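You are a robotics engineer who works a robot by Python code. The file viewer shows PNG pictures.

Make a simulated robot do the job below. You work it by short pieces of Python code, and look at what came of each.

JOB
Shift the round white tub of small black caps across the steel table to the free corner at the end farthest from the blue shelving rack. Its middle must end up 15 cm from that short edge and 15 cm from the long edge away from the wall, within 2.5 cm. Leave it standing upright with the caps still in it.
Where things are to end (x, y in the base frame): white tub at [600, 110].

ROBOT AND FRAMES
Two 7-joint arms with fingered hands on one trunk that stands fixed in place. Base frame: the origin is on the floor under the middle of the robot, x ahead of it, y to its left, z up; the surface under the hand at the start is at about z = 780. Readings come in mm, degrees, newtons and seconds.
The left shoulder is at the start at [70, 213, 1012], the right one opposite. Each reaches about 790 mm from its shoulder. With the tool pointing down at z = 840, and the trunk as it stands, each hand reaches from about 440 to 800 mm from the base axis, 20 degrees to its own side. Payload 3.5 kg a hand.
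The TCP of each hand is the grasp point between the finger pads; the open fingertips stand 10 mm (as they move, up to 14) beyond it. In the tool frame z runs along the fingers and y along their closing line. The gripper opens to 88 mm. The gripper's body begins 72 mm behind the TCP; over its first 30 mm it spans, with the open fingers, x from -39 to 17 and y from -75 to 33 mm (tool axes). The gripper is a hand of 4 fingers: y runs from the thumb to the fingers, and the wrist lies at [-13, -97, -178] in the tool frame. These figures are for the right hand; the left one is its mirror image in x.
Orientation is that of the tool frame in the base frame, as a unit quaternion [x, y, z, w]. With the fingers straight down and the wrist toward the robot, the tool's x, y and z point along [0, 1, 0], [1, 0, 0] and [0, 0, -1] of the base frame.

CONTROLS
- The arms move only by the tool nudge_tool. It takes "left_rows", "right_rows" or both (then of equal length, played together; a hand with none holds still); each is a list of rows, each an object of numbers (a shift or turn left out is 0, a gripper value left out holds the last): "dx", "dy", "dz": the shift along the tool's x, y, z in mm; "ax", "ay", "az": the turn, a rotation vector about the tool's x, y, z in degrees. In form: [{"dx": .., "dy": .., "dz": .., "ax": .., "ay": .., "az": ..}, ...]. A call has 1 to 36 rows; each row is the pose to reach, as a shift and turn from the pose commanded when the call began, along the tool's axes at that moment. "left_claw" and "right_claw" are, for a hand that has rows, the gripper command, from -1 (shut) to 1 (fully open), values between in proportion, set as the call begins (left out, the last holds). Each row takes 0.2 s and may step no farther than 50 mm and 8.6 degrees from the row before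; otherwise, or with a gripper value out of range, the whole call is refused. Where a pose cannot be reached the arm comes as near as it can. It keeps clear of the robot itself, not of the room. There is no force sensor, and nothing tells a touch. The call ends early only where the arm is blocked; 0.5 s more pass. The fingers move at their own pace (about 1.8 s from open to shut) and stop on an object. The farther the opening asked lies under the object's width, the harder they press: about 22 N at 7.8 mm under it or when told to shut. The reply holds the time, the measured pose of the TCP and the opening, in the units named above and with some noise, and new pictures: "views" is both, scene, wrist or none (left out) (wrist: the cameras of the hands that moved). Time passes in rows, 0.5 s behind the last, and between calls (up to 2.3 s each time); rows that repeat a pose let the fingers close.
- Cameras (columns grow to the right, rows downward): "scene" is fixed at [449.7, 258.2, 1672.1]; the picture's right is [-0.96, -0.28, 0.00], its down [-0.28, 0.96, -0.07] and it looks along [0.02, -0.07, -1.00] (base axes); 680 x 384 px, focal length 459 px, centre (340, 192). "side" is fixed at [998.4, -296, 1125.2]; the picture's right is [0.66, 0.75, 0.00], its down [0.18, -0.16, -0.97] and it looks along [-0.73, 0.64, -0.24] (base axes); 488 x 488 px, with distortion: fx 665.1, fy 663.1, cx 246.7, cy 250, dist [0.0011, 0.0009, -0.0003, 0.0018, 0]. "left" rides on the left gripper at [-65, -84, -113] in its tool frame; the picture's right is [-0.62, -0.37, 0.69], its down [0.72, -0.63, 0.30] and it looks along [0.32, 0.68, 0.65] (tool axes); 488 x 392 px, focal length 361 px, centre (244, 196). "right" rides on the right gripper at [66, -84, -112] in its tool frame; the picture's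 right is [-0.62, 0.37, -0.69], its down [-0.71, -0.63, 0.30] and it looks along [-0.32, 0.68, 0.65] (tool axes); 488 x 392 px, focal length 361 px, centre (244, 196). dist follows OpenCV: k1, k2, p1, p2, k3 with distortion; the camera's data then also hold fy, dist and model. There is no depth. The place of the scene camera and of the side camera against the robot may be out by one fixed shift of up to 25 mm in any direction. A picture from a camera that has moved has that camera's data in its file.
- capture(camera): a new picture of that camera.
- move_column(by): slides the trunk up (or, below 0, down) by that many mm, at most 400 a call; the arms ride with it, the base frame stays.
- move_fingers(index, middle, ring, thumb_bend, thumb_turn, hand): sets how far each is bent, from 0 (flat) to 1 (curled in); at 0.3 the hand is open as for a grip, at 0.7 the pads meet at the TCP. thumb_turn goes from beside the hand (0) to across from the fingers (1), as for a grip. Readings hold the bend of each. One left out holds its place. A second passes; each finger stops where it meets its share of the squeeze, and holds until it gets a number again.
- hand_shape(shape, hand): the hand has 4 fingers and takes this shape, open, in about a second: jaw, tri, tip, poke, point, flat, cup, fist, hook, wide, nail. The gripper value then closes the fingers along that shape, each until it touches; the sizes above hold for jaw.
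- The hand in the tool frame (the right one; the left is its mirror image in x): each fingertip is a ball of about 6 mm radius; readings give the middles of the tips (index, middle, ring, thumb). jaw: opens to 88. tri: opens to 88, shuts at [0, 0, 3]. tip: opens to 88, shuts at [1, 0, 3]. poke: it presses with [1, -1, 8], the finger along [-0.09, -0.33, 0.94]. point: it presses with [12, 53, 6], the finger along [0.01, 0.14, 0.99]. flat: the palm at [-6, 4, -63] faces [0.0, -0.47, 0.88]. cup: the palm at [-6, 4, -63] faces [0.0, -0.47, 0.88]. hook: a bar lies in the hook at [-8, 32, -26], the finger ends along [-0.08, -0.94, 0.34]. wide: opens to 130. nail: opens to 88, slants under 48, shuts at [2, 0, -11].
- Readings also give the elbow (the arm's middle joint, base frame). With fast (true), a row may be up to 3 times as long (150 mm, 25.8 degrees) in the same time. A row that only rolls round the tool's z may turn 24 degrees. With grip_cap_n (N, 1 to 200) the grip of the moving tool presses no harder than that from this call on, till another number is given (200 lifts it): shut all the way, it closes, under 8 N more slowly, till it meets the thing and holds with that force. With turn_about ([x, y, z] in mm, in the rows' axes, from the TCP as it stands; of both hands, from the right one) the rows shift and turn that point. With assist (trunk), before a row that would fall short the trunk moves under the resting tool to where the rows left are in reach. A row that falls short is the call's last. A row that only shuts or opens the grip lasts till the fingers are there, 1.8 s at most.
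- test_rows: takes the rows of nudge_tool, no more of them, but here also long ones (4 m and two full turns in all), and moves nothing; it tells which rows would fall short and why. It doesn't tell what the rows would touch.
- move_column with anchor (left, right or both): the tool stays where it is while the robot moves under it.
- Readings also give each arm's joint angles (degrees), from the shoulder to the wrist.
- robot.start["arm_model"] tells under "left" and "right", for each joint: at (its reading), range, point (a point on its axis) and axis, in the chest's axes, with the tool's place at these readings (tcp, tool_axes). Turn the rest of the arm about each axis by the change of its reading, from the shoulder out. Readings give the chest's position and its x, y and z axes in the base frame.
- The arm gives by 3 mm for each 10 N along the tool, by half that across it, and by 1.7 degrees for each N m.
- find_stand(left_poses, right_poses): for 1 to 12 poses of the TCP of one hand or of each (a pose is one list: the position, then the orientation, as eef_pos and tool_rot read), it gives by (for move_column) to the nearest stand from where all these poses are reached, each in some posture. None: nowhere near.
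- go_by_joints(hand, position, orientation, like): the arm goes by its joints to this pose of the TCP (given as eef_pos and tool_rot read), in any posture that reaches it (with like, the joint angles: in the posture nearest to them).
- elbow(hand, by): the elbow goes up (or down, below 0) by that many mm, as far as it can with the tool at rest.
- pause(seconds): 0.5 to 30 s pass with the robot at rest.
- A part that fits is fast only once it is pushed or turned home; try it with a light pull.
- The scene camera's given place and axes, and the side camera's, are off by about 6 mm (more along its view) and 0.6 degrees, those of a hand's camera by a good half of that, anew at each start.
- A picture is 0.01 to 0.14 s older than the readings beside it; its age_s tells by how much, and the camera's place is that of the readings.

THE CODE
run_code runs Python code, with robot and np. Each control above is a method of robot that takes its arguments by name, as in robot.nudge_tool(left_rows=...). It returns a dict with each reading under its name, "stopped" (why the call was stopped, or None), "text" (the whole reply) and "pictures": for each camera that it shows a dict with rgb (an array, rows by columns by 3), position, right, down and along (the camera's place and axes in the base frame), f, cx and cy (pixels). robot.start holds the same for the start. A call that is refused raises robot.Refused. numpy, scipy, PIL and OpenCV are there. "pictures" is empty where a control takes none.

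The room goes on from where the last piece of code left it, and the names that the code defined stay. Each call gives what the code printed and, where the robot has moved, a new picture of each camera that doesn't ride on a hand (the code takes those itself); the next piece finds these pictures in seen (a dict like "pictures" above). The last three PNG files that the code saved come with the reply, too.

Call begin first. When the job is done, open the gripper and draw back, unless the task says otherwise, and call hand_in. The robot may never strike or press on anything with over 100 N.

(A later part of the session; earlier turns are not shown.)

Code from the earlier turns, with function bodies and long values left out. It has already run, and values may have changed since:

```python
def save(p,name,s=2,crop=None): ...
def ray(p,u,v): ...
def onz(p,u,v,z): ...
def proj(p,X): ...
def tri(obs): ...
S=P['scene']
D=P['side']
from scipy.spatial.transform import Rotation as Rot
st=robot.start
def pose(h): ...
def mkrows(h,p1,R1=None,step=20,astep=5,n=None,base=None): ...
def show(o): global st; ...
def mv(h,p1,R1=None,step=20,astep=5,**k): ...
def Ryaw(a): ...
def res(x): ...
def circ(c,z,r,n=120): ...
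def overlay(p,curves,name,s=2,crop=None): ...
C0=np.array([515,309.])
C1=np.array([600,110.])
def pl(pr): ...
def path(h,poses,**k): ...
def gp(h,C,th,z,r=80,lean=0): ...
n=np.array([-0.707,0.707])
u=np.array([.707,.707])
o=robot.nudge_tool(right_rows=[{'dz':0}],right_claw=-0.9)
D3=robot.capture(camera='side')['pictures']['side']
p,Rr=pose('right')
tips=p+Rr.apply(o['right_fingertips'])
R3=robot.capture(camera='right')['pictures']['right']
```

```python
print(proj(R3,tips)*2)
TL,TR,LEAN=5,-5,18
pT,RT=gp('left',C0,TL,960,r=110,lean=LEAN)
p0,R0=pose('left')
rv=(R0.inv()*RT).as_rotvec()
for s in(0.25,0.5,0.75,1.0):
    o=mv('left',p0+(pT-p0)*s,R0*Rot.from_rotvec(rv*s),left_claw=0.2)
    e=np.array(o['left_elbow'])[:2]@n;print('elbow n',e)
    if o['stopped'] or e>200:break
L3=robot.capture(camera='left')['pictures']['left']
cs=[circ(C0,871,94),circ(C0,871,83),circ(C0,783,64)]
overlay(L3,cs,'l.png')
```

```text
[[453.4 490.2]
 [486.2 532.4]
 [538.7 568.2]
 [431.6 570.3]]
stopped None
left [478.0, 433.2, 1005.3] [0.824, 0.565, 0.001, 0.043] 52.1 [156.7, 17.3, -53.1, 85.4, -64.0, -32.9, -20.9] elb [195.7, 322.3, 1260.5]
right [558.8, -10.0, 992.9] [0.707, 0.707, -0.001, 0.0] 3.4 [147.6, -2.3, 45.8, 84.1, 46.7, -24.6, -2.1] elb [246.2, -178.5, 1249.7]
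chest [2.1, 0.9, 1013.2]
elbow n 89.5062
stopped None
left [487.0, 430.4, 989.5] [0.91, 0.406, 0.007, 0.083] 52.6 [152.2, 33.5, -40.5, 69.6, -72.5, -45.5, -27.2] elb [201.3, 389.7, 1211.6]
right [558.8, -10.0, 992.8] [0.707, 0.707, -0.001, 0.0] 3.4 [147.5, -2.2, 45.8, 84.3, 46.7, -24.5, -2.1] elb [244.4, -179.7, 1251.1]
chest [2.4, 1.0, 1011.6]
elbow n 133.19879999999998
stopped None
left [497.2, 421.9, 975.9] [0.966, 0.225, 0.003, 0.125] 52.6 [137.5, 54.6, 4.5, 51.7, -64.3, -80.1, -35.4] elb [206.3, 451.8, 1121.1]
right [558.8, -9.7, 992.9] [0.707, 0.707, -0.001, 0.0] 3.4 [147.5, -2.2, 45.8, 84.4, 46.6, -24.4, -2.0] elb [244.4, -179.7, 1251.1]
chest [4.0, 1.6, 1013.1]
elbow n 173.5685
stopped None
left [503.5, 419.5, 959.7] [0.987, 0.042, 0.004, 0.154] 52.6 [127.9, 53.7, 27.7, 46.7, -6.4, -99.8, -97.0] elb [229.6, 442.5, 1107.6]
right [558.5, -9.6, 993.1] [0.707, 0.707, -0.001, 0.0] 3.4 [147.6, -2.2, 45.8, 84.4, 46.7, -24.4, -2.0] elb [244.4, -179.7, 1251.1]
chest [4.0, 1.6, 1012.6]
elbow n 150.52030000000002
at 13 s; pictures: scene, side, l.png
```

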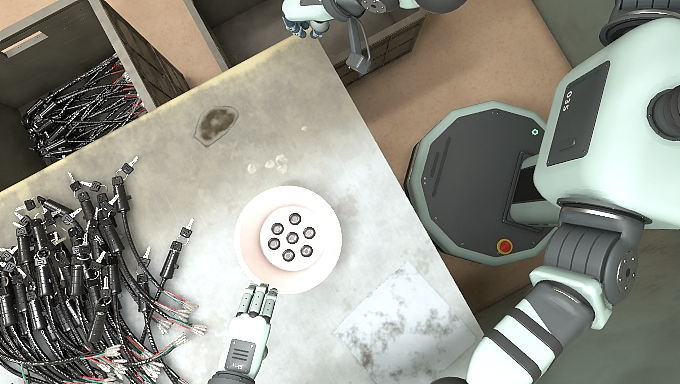

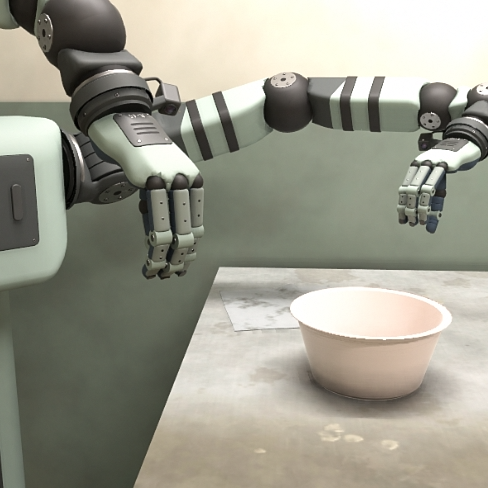

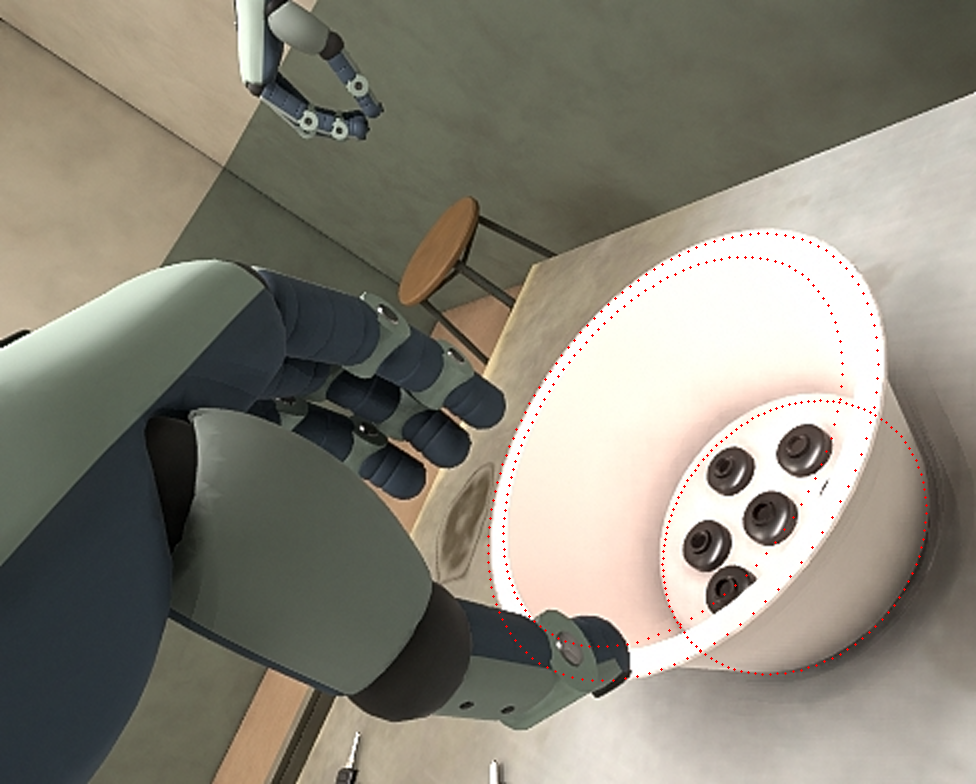

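```python
pT,RT=gp('right',C0,TR,960,r=110,lean=LEAN)
p0,R0=pose('right')
rv=(R0.inv()*RT).as_rotvec()
for s in(0.25,0.5,0.75,1.0):
    o=mv('right',p0+(pT-p0)*s,R0*Rot.from_rotvec(rv*s),right_claw=0.2)
    if o['stopped']:break
R3=robot.capture(camera='right')['pictures']['right']
overlay(R3,cs,'r.png')
print(pl((pT,RT)))
```

```text
stopped None
left [503.9, 419.6, 959.5] [0.987, 0.043, 0.004, 0.155] 52.6 [127.8, 53.7, 27.7, 46.7, -6.4, -99.8, -97.0] elb [229.6, 442.5, 1107.6]
right [548.1, 42.7, 985.3] [0.565, 0.824, 0.044, 0.001] 53.6 [146.0, 2.4, 49.2, 90.4, 33.4, -16.6, -12.0] elb [252.7, -204.1, 1246.1]
chest [4.1, 2.3, 1011.8]
stopped None
left [503.9, 419.5, 959.5] [0.987, 0.043, 0.004, 0.155] 52.6 [127.9, 53.7, 27.7, 46.7, -6.4, -99.7, -97.0] elb [229.6, 442.5, 1107.6]
right [532.1, 95.2, 975.7] [0.406, 0.91, 0.081, 0.005] 53.6 [141.5, 4.2, 50.7, 90.9, 19.7, -14.7, -25.9] elb [271.9, -213.2, 1233.8]
chest [4.2, 2.2, 1011.9]
stopped None
left [505.2, 419.1, 960.6] [0.987, 0.043, 0.004, 0.155] 52.6 [127.9, 53.7, 27.6, 46.8, -6.4, -99.7, -97.0] elb [229.6, 442.5, 1107.6]
right [517.9, 146.7, 966.9] [0.226, 0.966, 0.123, 0.004] 53.6 [134.2, 2.9, 51.4, 84.9, 5.4, -19.6, -41.3] elb [294.8, -203.7, 1206.4]
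chest [4.4, 2.5, 1011.8]
stopped None
left [505.3, 419.2, 960.6] [0.987, 0.043, 0.004, 0.155] 52.6 [128.0, 53.7, 27.6, 46.9, -6.4, -99.7, -96.9] elb [229.4, 442.3, 1109.3]
right [504.8, 199.0, 959.6] [0.042, 0.987, 0.156, 0.006] 53.6 [124.9, -3.1, 52.4, 70.8, -7.1, -32.1, -54.1] elb [321.2, -171.5, 1167.0]
chest [4.6, 2.7, 1011.9]
[505.4128682977576, 199.41858320990798, 960.0, 0.04308236032464518, 0.9867482801487086, 0.15628557409255195, 0.006823575527878934]
at 19 s; pictures: scene, side, r.png
```

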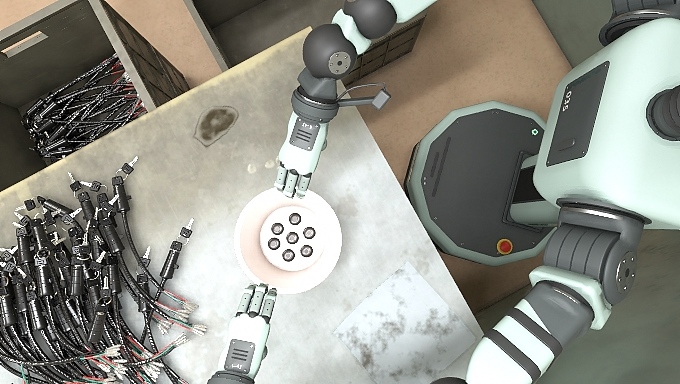

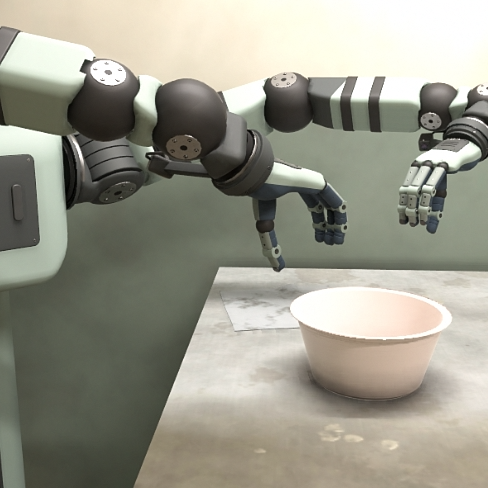

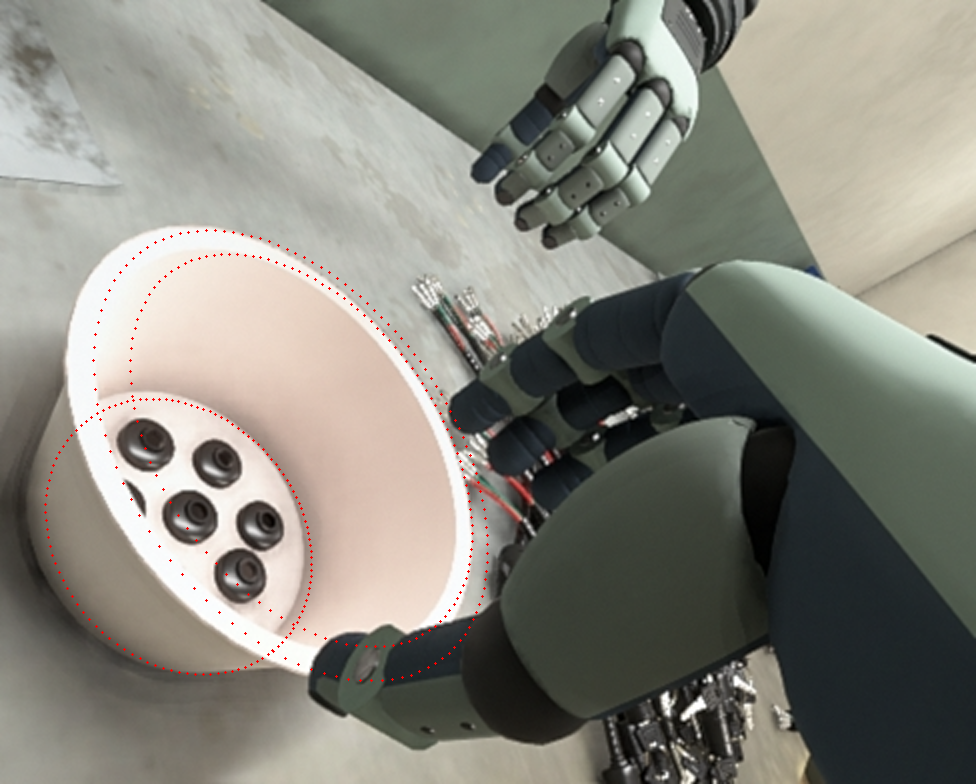

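```python
TH={'left':TL,'right':TR}
def both(C,z,r=79,step=10,n=None,**k):
    T={h:gp(h,C,TH[h],z,r=r,lean=LEAN) for h in TH}
    if n is None:n=int(max(1,max(np.ceil(np.linalg.norm(T[h][0]-pose(h)[0])/step) for h in TH)))
    o=robot.nudge_tool(**{h+'_rows':mkrows(h,*T[h],n=n) for h in TH},**k);show(o)
    print('targets',[T[h][0] for h in TH]);return o
C0=np.array([514,309.5])
o=robot.test_rows(**{h+'_rows':path(h,[gp(h,C0,t,847,lean=LEAN),gp(h,C0,t,880,lean=LEAN),gp(h,(C0+C1)/2,t,880,lean=LEAN),gp(h,C1,t,880,lean=LEAN),gp(h,C1,t,845,lean=LEAN),gp(h,C1,t,950,r=105,lean=LEAN)]) for h,t in TH.items()})
print(o['text'])
both(C0,890,r=90)
def look(C,z=871):
    global Lc,Rc
    cs=[circ(C,z,94),circ(C,z,83),circ(C,z-88,64)]
    Lc=robot.capture(camera='left')['pictures']['left'];Rc=robot.capture(camera='right')['pictures']['right']
    for h,c,nm in(('left',Lc,'l.png'),('right',Rc,'r.png')):
        p,Rr=pose(h);overlay(c,cs+[p+Rr.apply(st[h+'_fingertips'])],nm)
look(C0)
```

```text
every row is in reach
left fingertips at the last pose, as now bent (base frame): [[587.0, 183.0, 957.0], [601.0, 185.0, 957.0], [615.0, 186.0, 960.0], [587.0, 245.0, 937.0]]
right fingertips at the last pose, as now bent (base frame): [[589.0, 38.0, 959.0], [603.0, 36.0, 959.0], [617.0, 36.0, 961.0], [588.0, -24.0, 938.0]]
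stopped None
left [505.8, 399.8, 890.7] [0.987, 0.042, 0.007, 0.155] 52.6 [125.1, 55.9, 23.6, 57.0, -11.0, -88.6, -99.4] elb [230.7, 451.6, 1091.6]
right [505.6, 220.7, 891.9] [0.042, 0.987, 0.157, 0.009] 53.6 [117.6, -7.7, 49.2, 69.1, -8.9, -25.6, -57.3] elb [332.9, -149.8, 1128.1]
chest [4.2, 2.5, 1011.9]
targets [array([506.2, 399.2, 890. ]), array([506.2, 219.8, 890. ])]
at 21 s; pictures: scene, side, l.png, r.png
```

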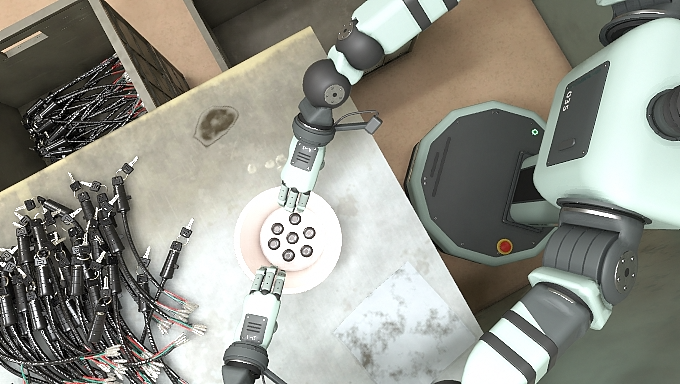

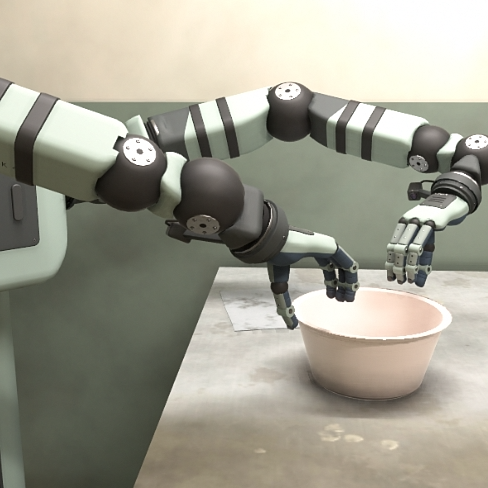

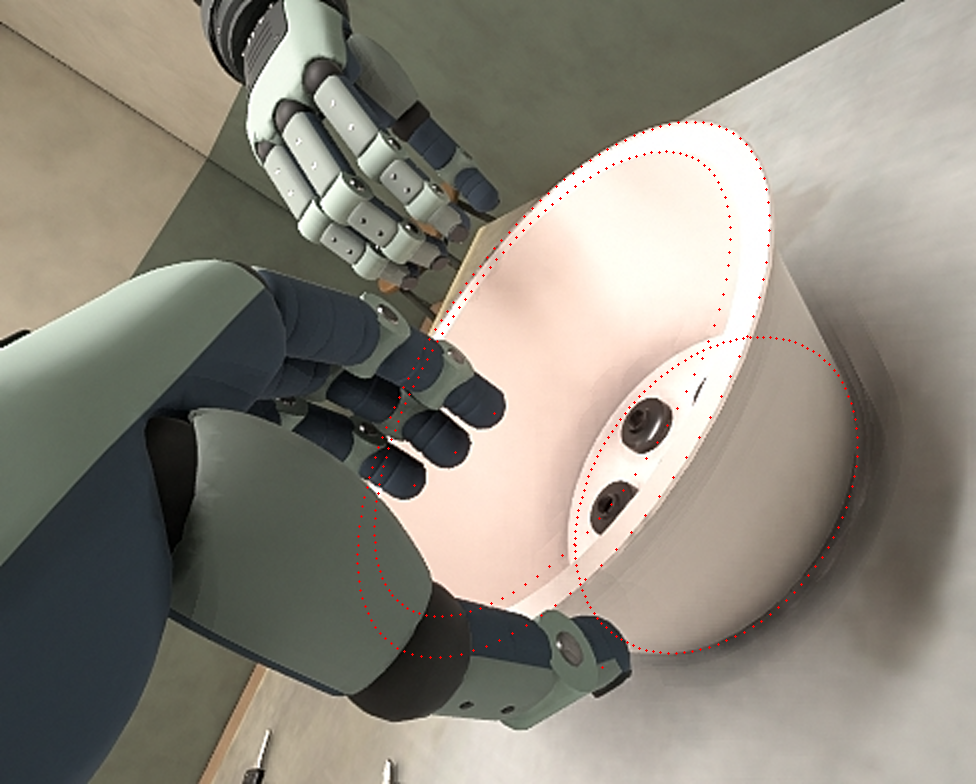

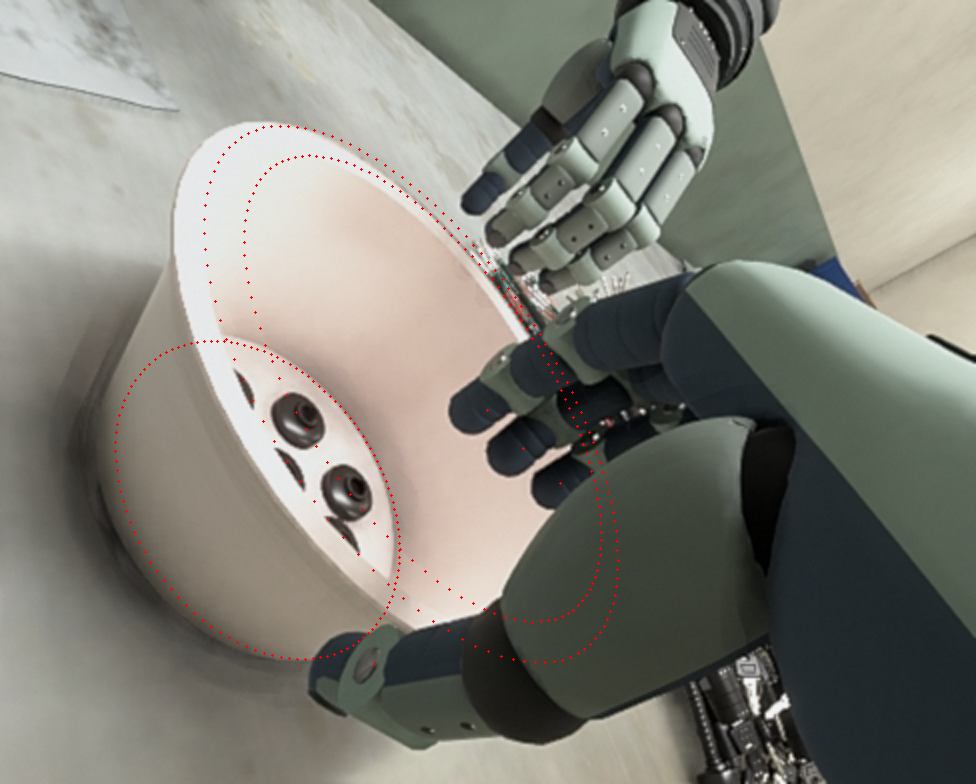

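```python
C0=np.array([513,309.5])
both(C0,847,r=79,step=7)
look(C0,870)
```

```text
stopped None
left [504.1, 388.6, 846.2] [0.986, 0.042, 0.009, 0.159] 52.6 [120.2, 56.5, 24.2, 59.7, -13.1, -83.7, -101.3] elb [232.8, 453.5, 1073.1]
right [506.8, 230.9, 845.8] [0.042, 0.987, 0.157, 0.008] 53.6 [111.7, -10.0, 48.5, 66.5, -8.3, -23.3, -60.6] elb [342.3, -143.8, 1097.3]
chest [2.7, 2.4, 1009.7]
targets [array([506.1, 388.2, 847. ]), array([506.1, 230.8, 847. ])]
at 24 s; pictures: scene, side, l.png, r.png
```

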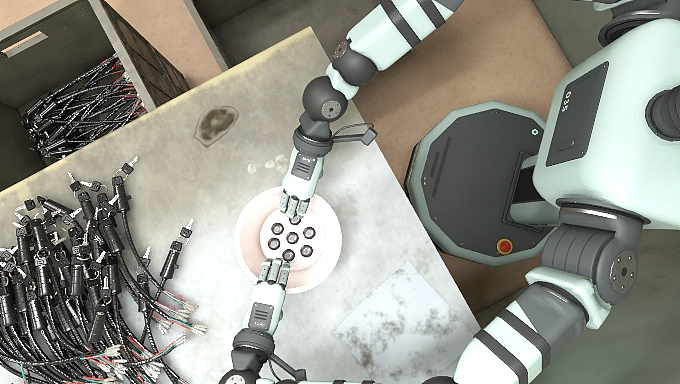

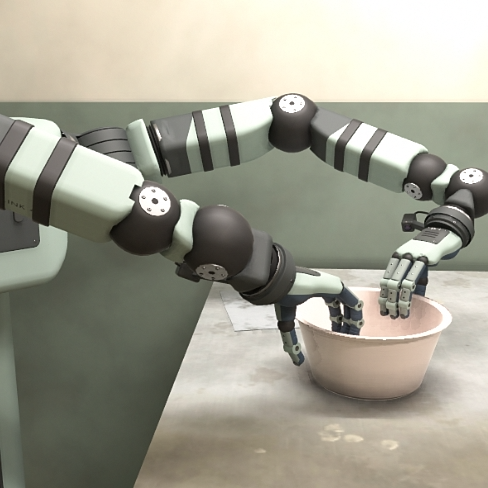

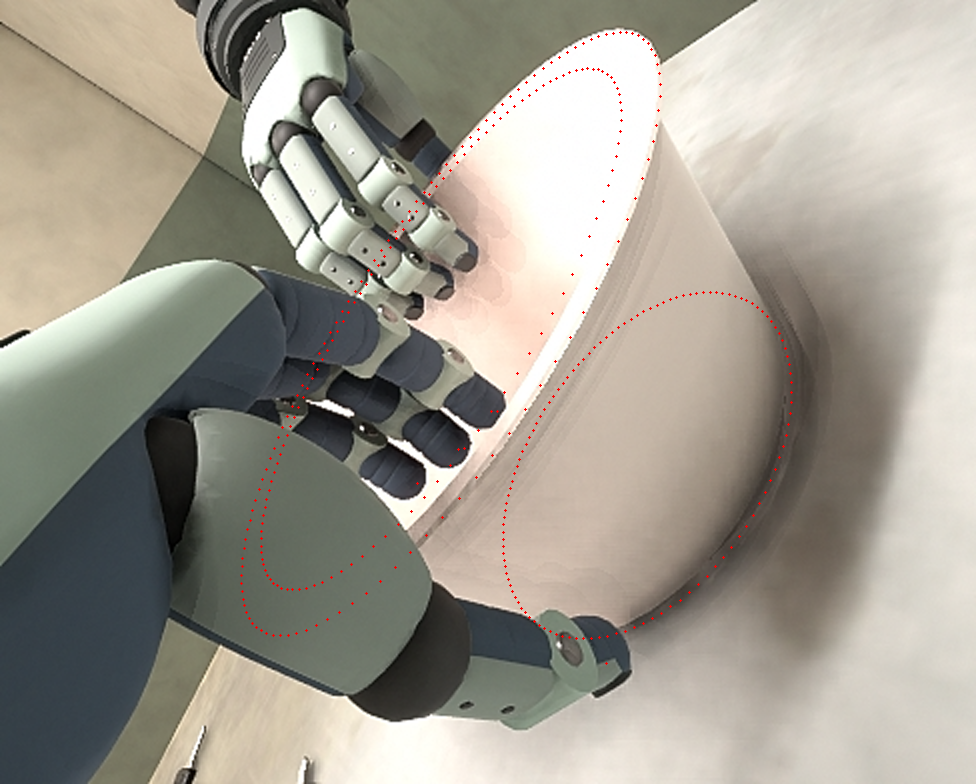

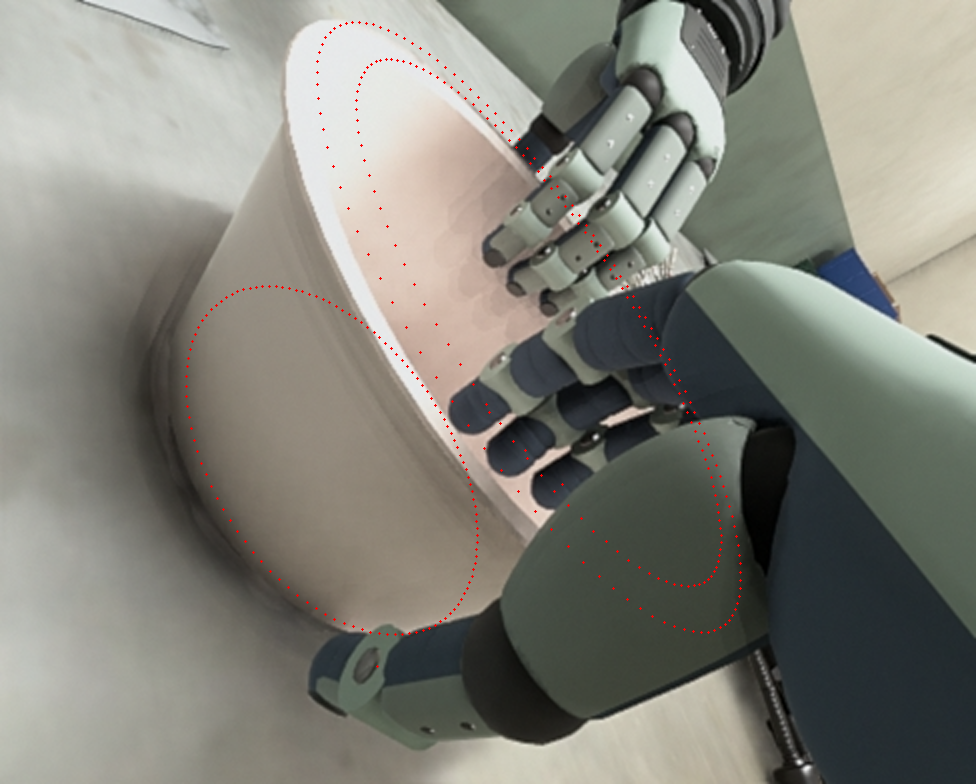

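```python
o=robot.nudge_tool(left_rows=[{'dz':0}]*8,right_rows=[{'dz':0}]*8,left_claw=-1,right_claw=-1,grip_cap_n=14);show(o)
for h in TH:print(o[h+'_fingertips'],o[h+'_bend'])
look(C0,870)
save(robot.capture(camera='side')['pictures']['side'],'d.png',4,(240,220,488,430))
```

```text
stopped None
left [503.5, 387.3, 846.2] [0.986, 0.042, 0.008, 0.16] 0.0 [120.2, 56.5, 24.2, 59.8, -13.1, -83.7, -101.2] elb [231.3, 452.0, 1076.7]
right [506.4, 231.6, 845.1] [0.04, 0.987, 0.157, 0.008] 1.4 [111.7, -10.1, 48.5, 66.3, -8.4, -23.3, -60.7] elb [342.3, -143.8, 1097.3]
chest [2.5, 2.3, 1009.7]
[[-4.3, 4.3, 3.2], [9.6, 3.3, 4.0], [23.1, 7.0, 0.8], [1.3, -5.5, 1.8]] [0.69, 0.7, 0.7, 0.7, 1.0]
[[6.4, 3.6, 2.6], [-8.4, 4.5, 3.2], [-24.7, 8.2, 0.0], [1.7, -7.8, 1.8]] [0.71, 0.7, 0.69, 0.68, 1.0]
at 28 s; pictures: scene, side, l.png, r.png, d.png
```

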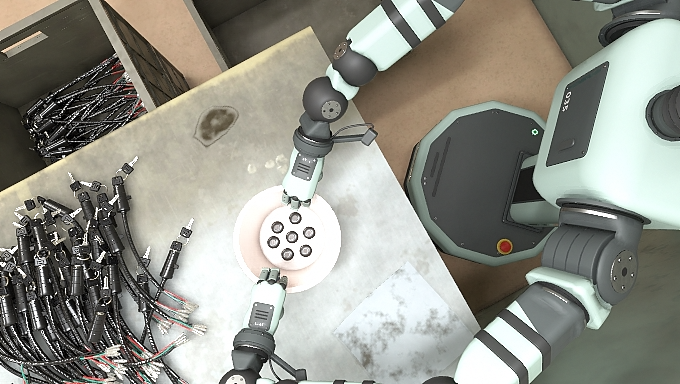

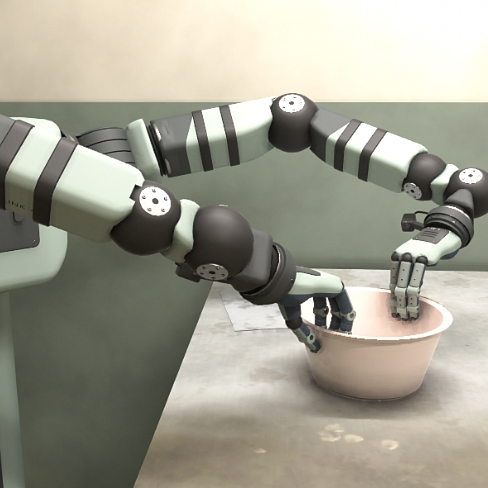

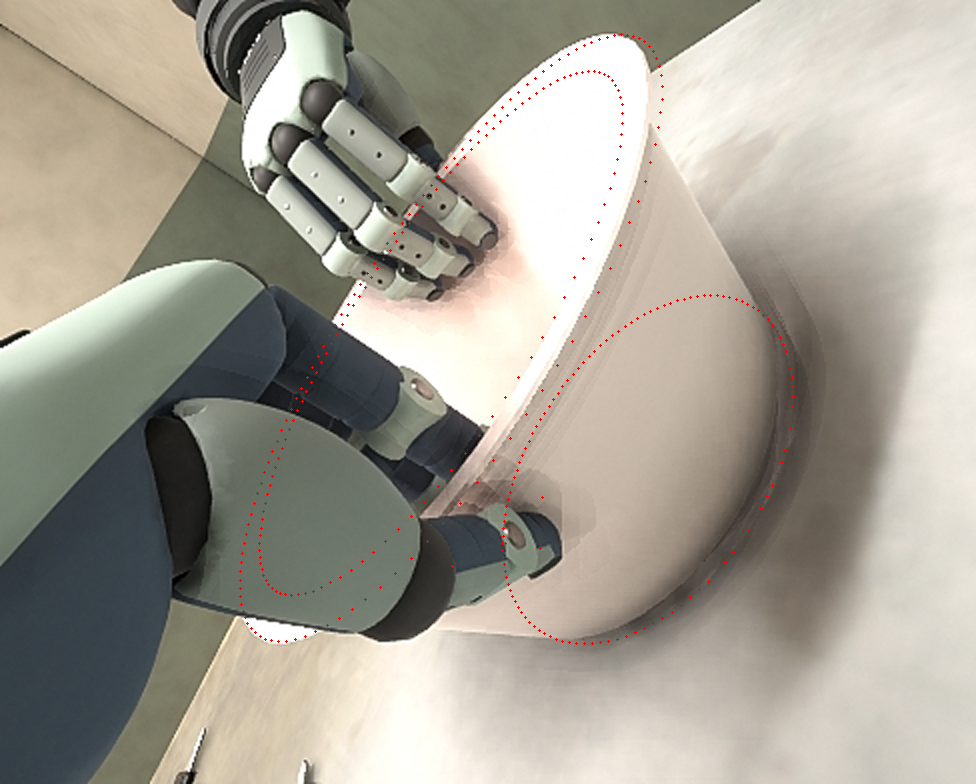

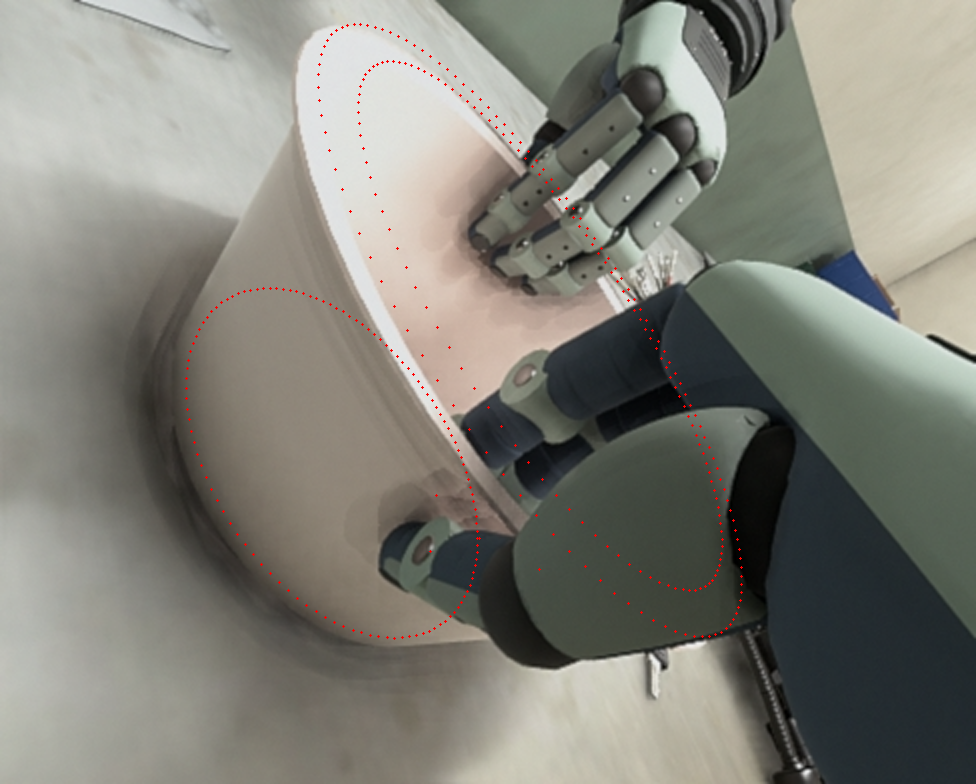

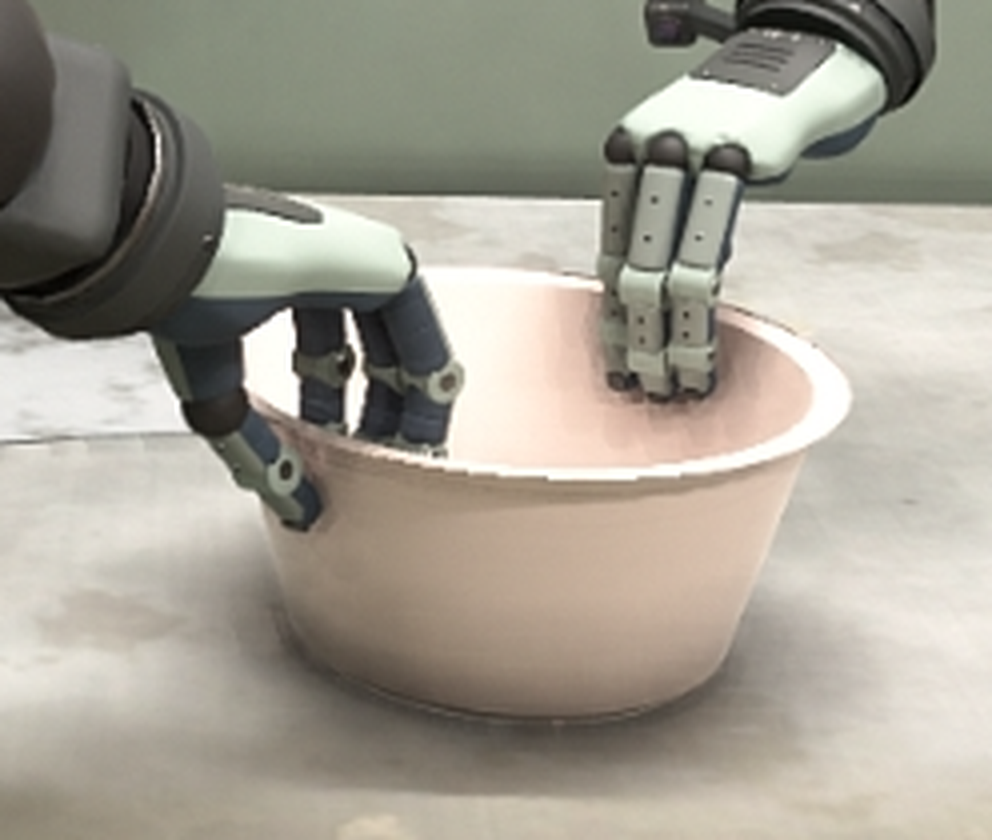

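```python
G={h:pose(h) for h in TH}
def shift(d,n,smooth=True,**k):
    rows={}
    for h in TH:
        v=pose(h)[1].inv().apply(d)
        ss=[(1-np.cos(np.pi*(i+1)/n))/2 if smooth else (i+1)/n for i in range(n)]
        rows[h+'_rows']=[dict(dx=float(v[0]*s),dy=float(v[1]*s),dz=float(v[2]*s)) for s in ss]
    o=robot.nudge_tool(**rows,**k);show(o)
    print('moved since grip',[pose(h)[0]-G[h][0] for h in TH]);return o
shift([0,0,30],10)
look(C0,900)
save(robot.capture(camera='side')['pictures']['side'],'d.png',4,(240,220,488,430))
```

```text
stopped None
left [505.0, 387.8, 876.5] [0.986, 0.042, 0.007, 0.159] 0.0 [125.2, 56.3, 22.7, 60.5, -12.4, -85.4, -98.9] elb [225.4, 449.9, 1090.8]
right [506.6, 230.9, 877.2] [0.04, 0.987, 0.156, 0.007] 0.9 [115.2, -9.4, 49.9, 66.6, -7.7, -25.6, -58.5] elb [337.8, -141.8, 1114.1]
chest [2.7, 2.4, 1009.7]
moved since grip [array([ 1.5,  0.5, 30.3]), array([ 0.2, -0.7, 32.1])]
at 30 s; pictures: scene, side, l.png, r.png, d.png
```

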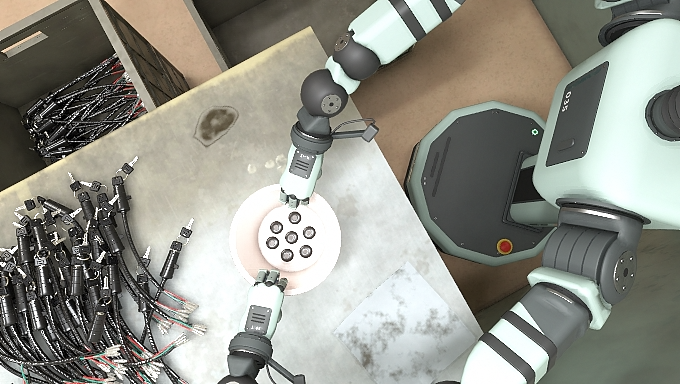

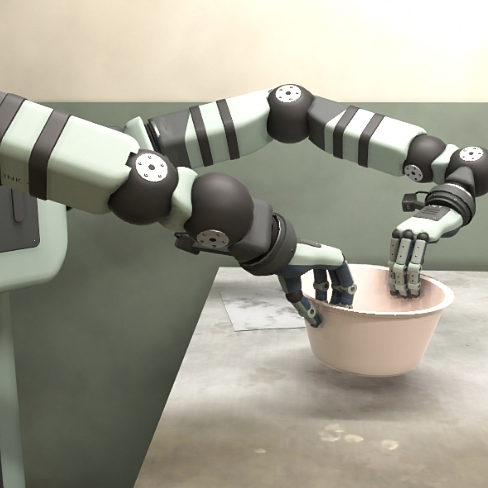

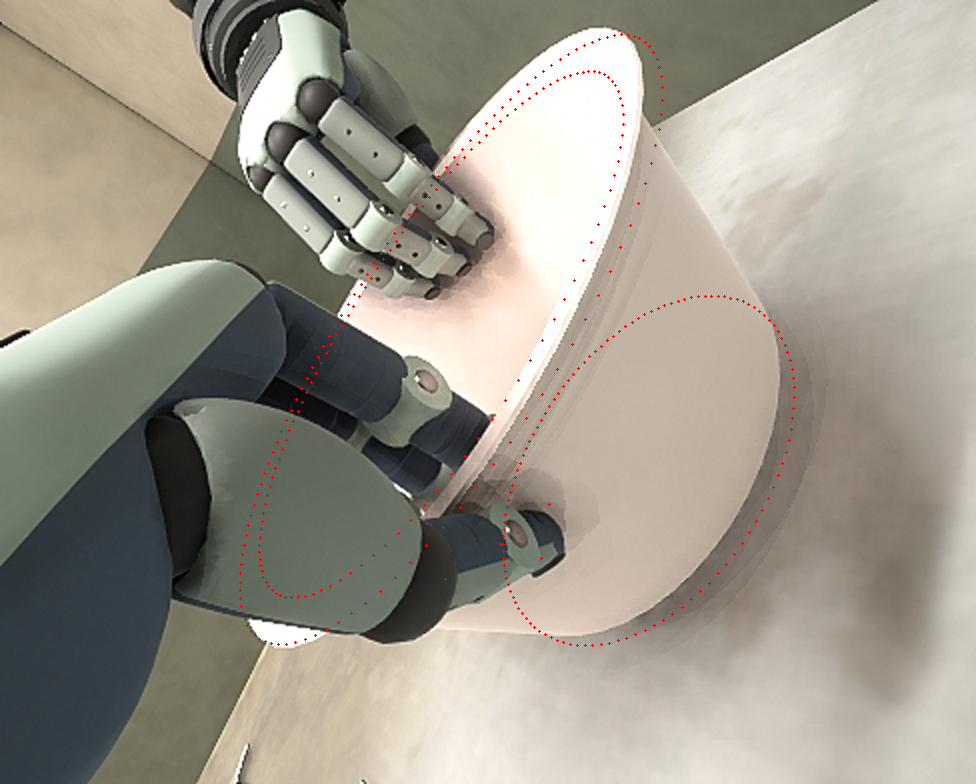

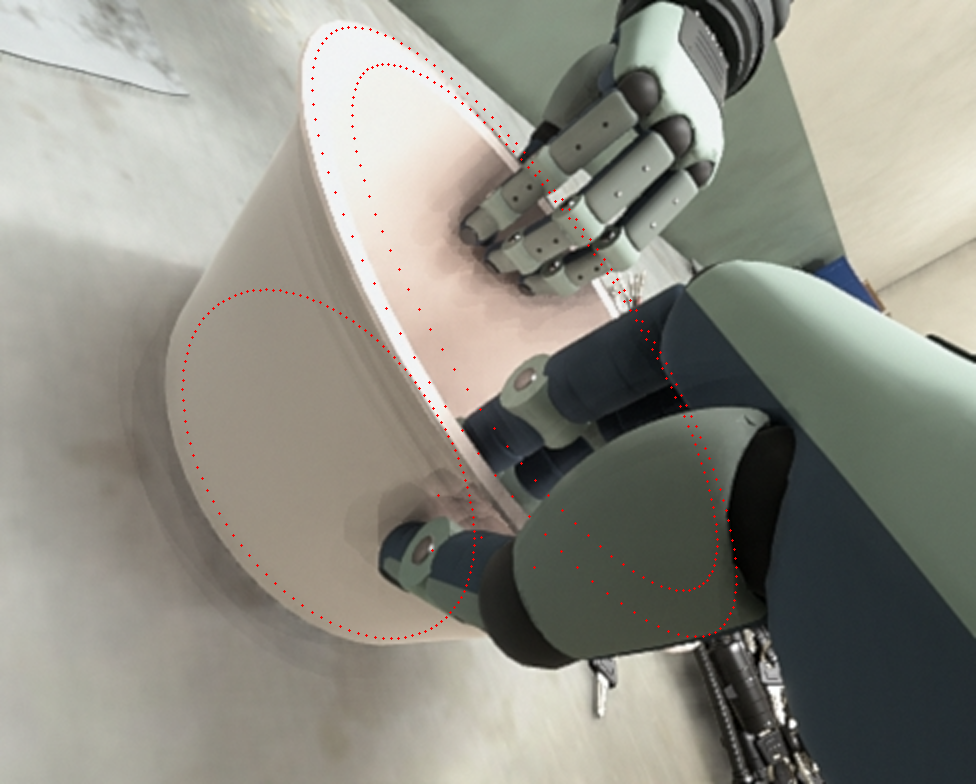

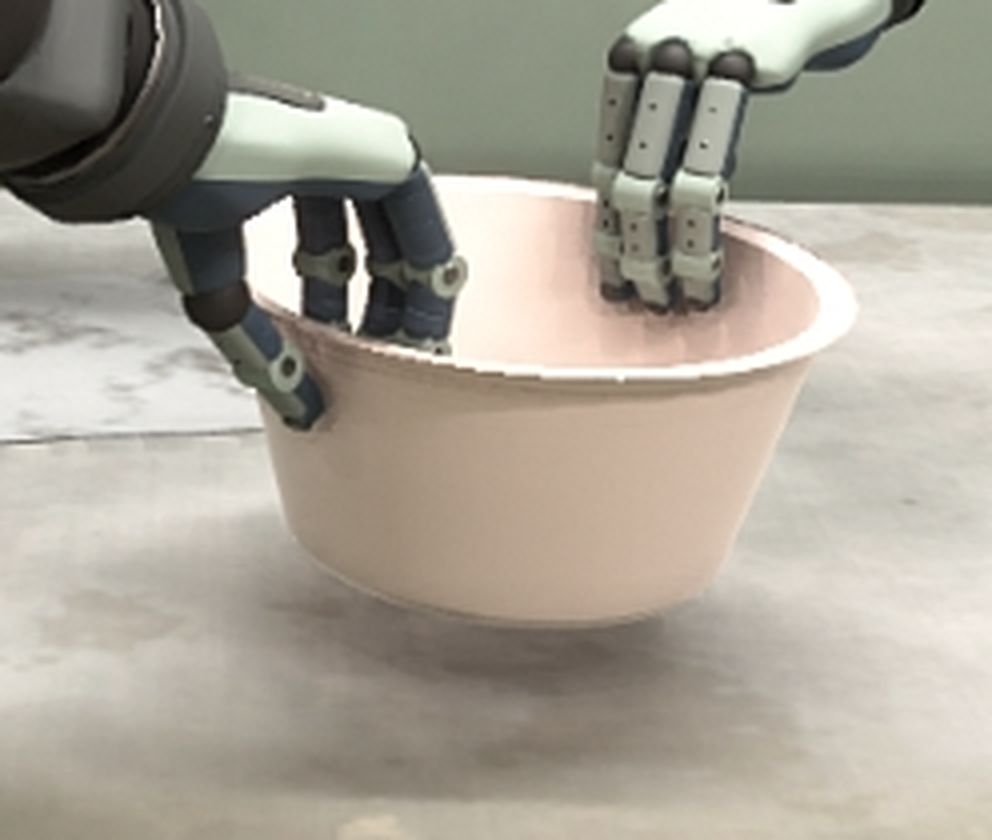

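```python
d=np.array([85,-199,0.])
o=robot.test_rows(**{h+'_rows':mkrows(h,pose(h)[0]+d,n=10) for h in TH});print(o['text'])
if 'every row is in reach' in o['text']:
    shift(d/2,18)
    look(C0+d[:2]/2,900)
```

```text
every row is in reach
left fingertips at the last pose, as now bent (base frame): [[585.0, 185.0, 873.0], [600.0, 185.0, 874.0], [615.0, 186.0, 877.0], [591.0, 195.0, 871.0]]
right fingertips at the last pose, as now bent (base frame): [[585.0, 36.0, 875.0], [599.0, 36.0, 875.0], [614.0, 36.0, 878.0], [589.0, 25.0, 872.0]]
stopped None
left [549.1, 288.1, 876.6] [0.986, 0.041, 0.008, 0.159] 0.0 [121.2, 48.1, 30.3, 66.5, -11.6, -73.1, -93.0] elb [258.1, 424.1, 1099.1]
right [549.2, 130.3, 876.2] [0.04, 0.987, 0.156, 0.007] 0.8 [115.6, 3.0, 44.2, 70.3, -13.5, -32.3, -63.5] elb [345.3, -211.5, 1121.6]
chest [3.6, 1.6, 1010.6]
moved since grip [array([ 45.6, -99.2,  30.4]), array([  42.8, -101.3,   31.1])]
at 34 s; pictures: scene, side, l.png, r.png
```

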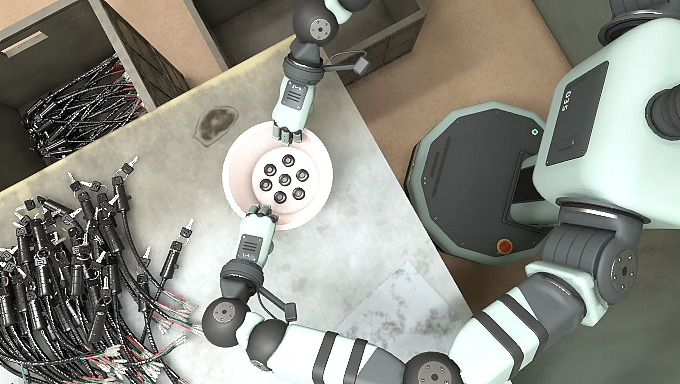

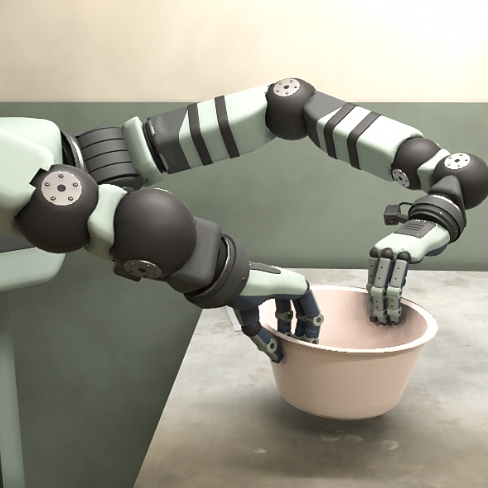

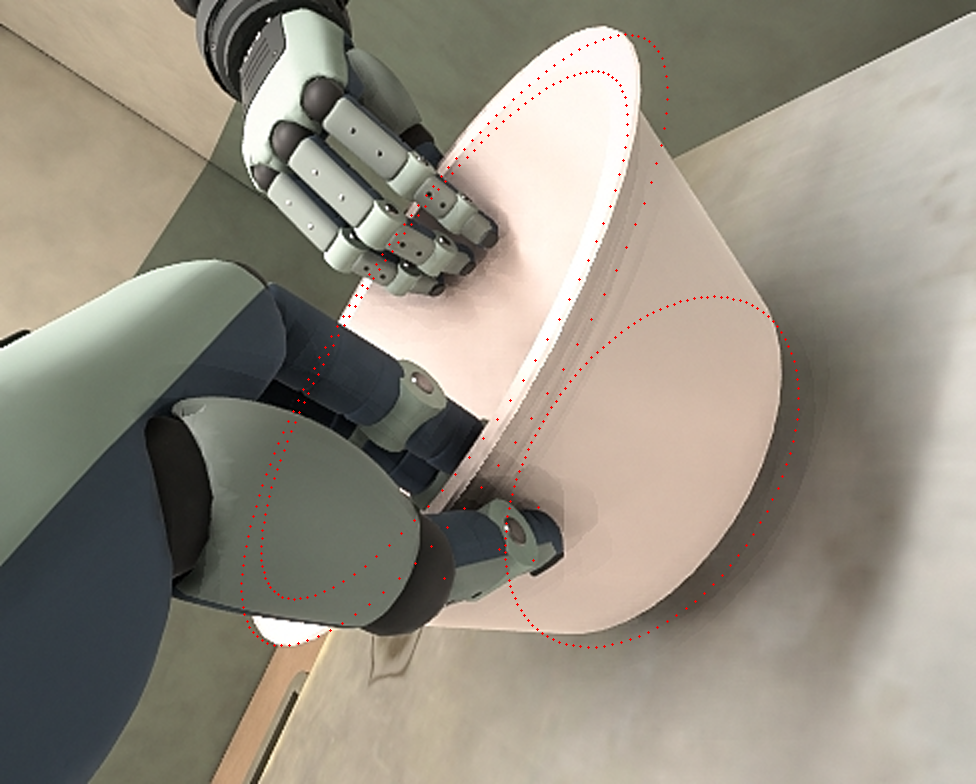

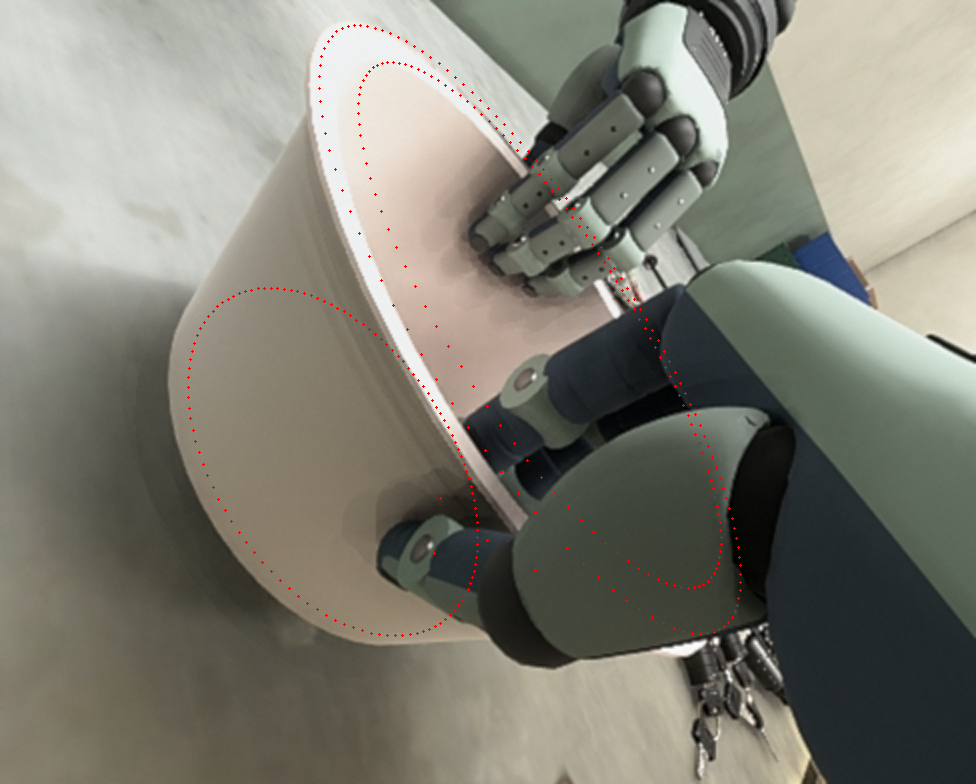

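```python
def moved(): return np.mean([pose(h)[0]-G[h][0] for h in TH],0)
shift(np.array([85,-199,30.])-moved(),18)
shift(np.array([85,-199,12.])-moved(),6)
look(C1,882)
```

```text
stopped None
left [589.4, 189.0, 873.6] [0.986, 0.041, 0.008, 0.159] 0.0 [114.4, 37.1, 38.9, 64.0, -11.3, -64.7, -86.6] elb [303.8, 376.6, 1093.3]
right [589.4, 32.7, 875.5] [0.042, 0.987, 0.157, 0.007] 1.1 [113.8, 12.5, 39.8, 65.6, -18.4, -43.2, -67.3] elb [347.7, -260.4, 1108.9]
chest [4.7, 0.9, 1011.2]
moved since grip [array([  85.9, -198.3,   27.4]), array([  83. , -198.9,   30.4])]
stopped None
left [590.2, 188.0, 858.1] [0.986, 0.043, 0.009, 0.159] 0.0 [112.4, 37.0, 38.8, 63.5, -12.3, -63.8, -87.4] elb [309.6, 378.7, 1085.4]
right [589.3, 32.6, 858.9] [0.043, 0.987, 0.157, 0.007] 1.3 [112.1, 12.4, 39.1, 65.5, -19.1, -42.1, -68.3] elb [350.0, -258.0, 1101.0]
chest [4.7, 0.9, 1011.2]
moved since grip [array([  86.7, -199.3,   11.9]), array([  82.9, -199. ,   13.8])]
at 40 s; pictures: scene, side, l.png, r.png
```

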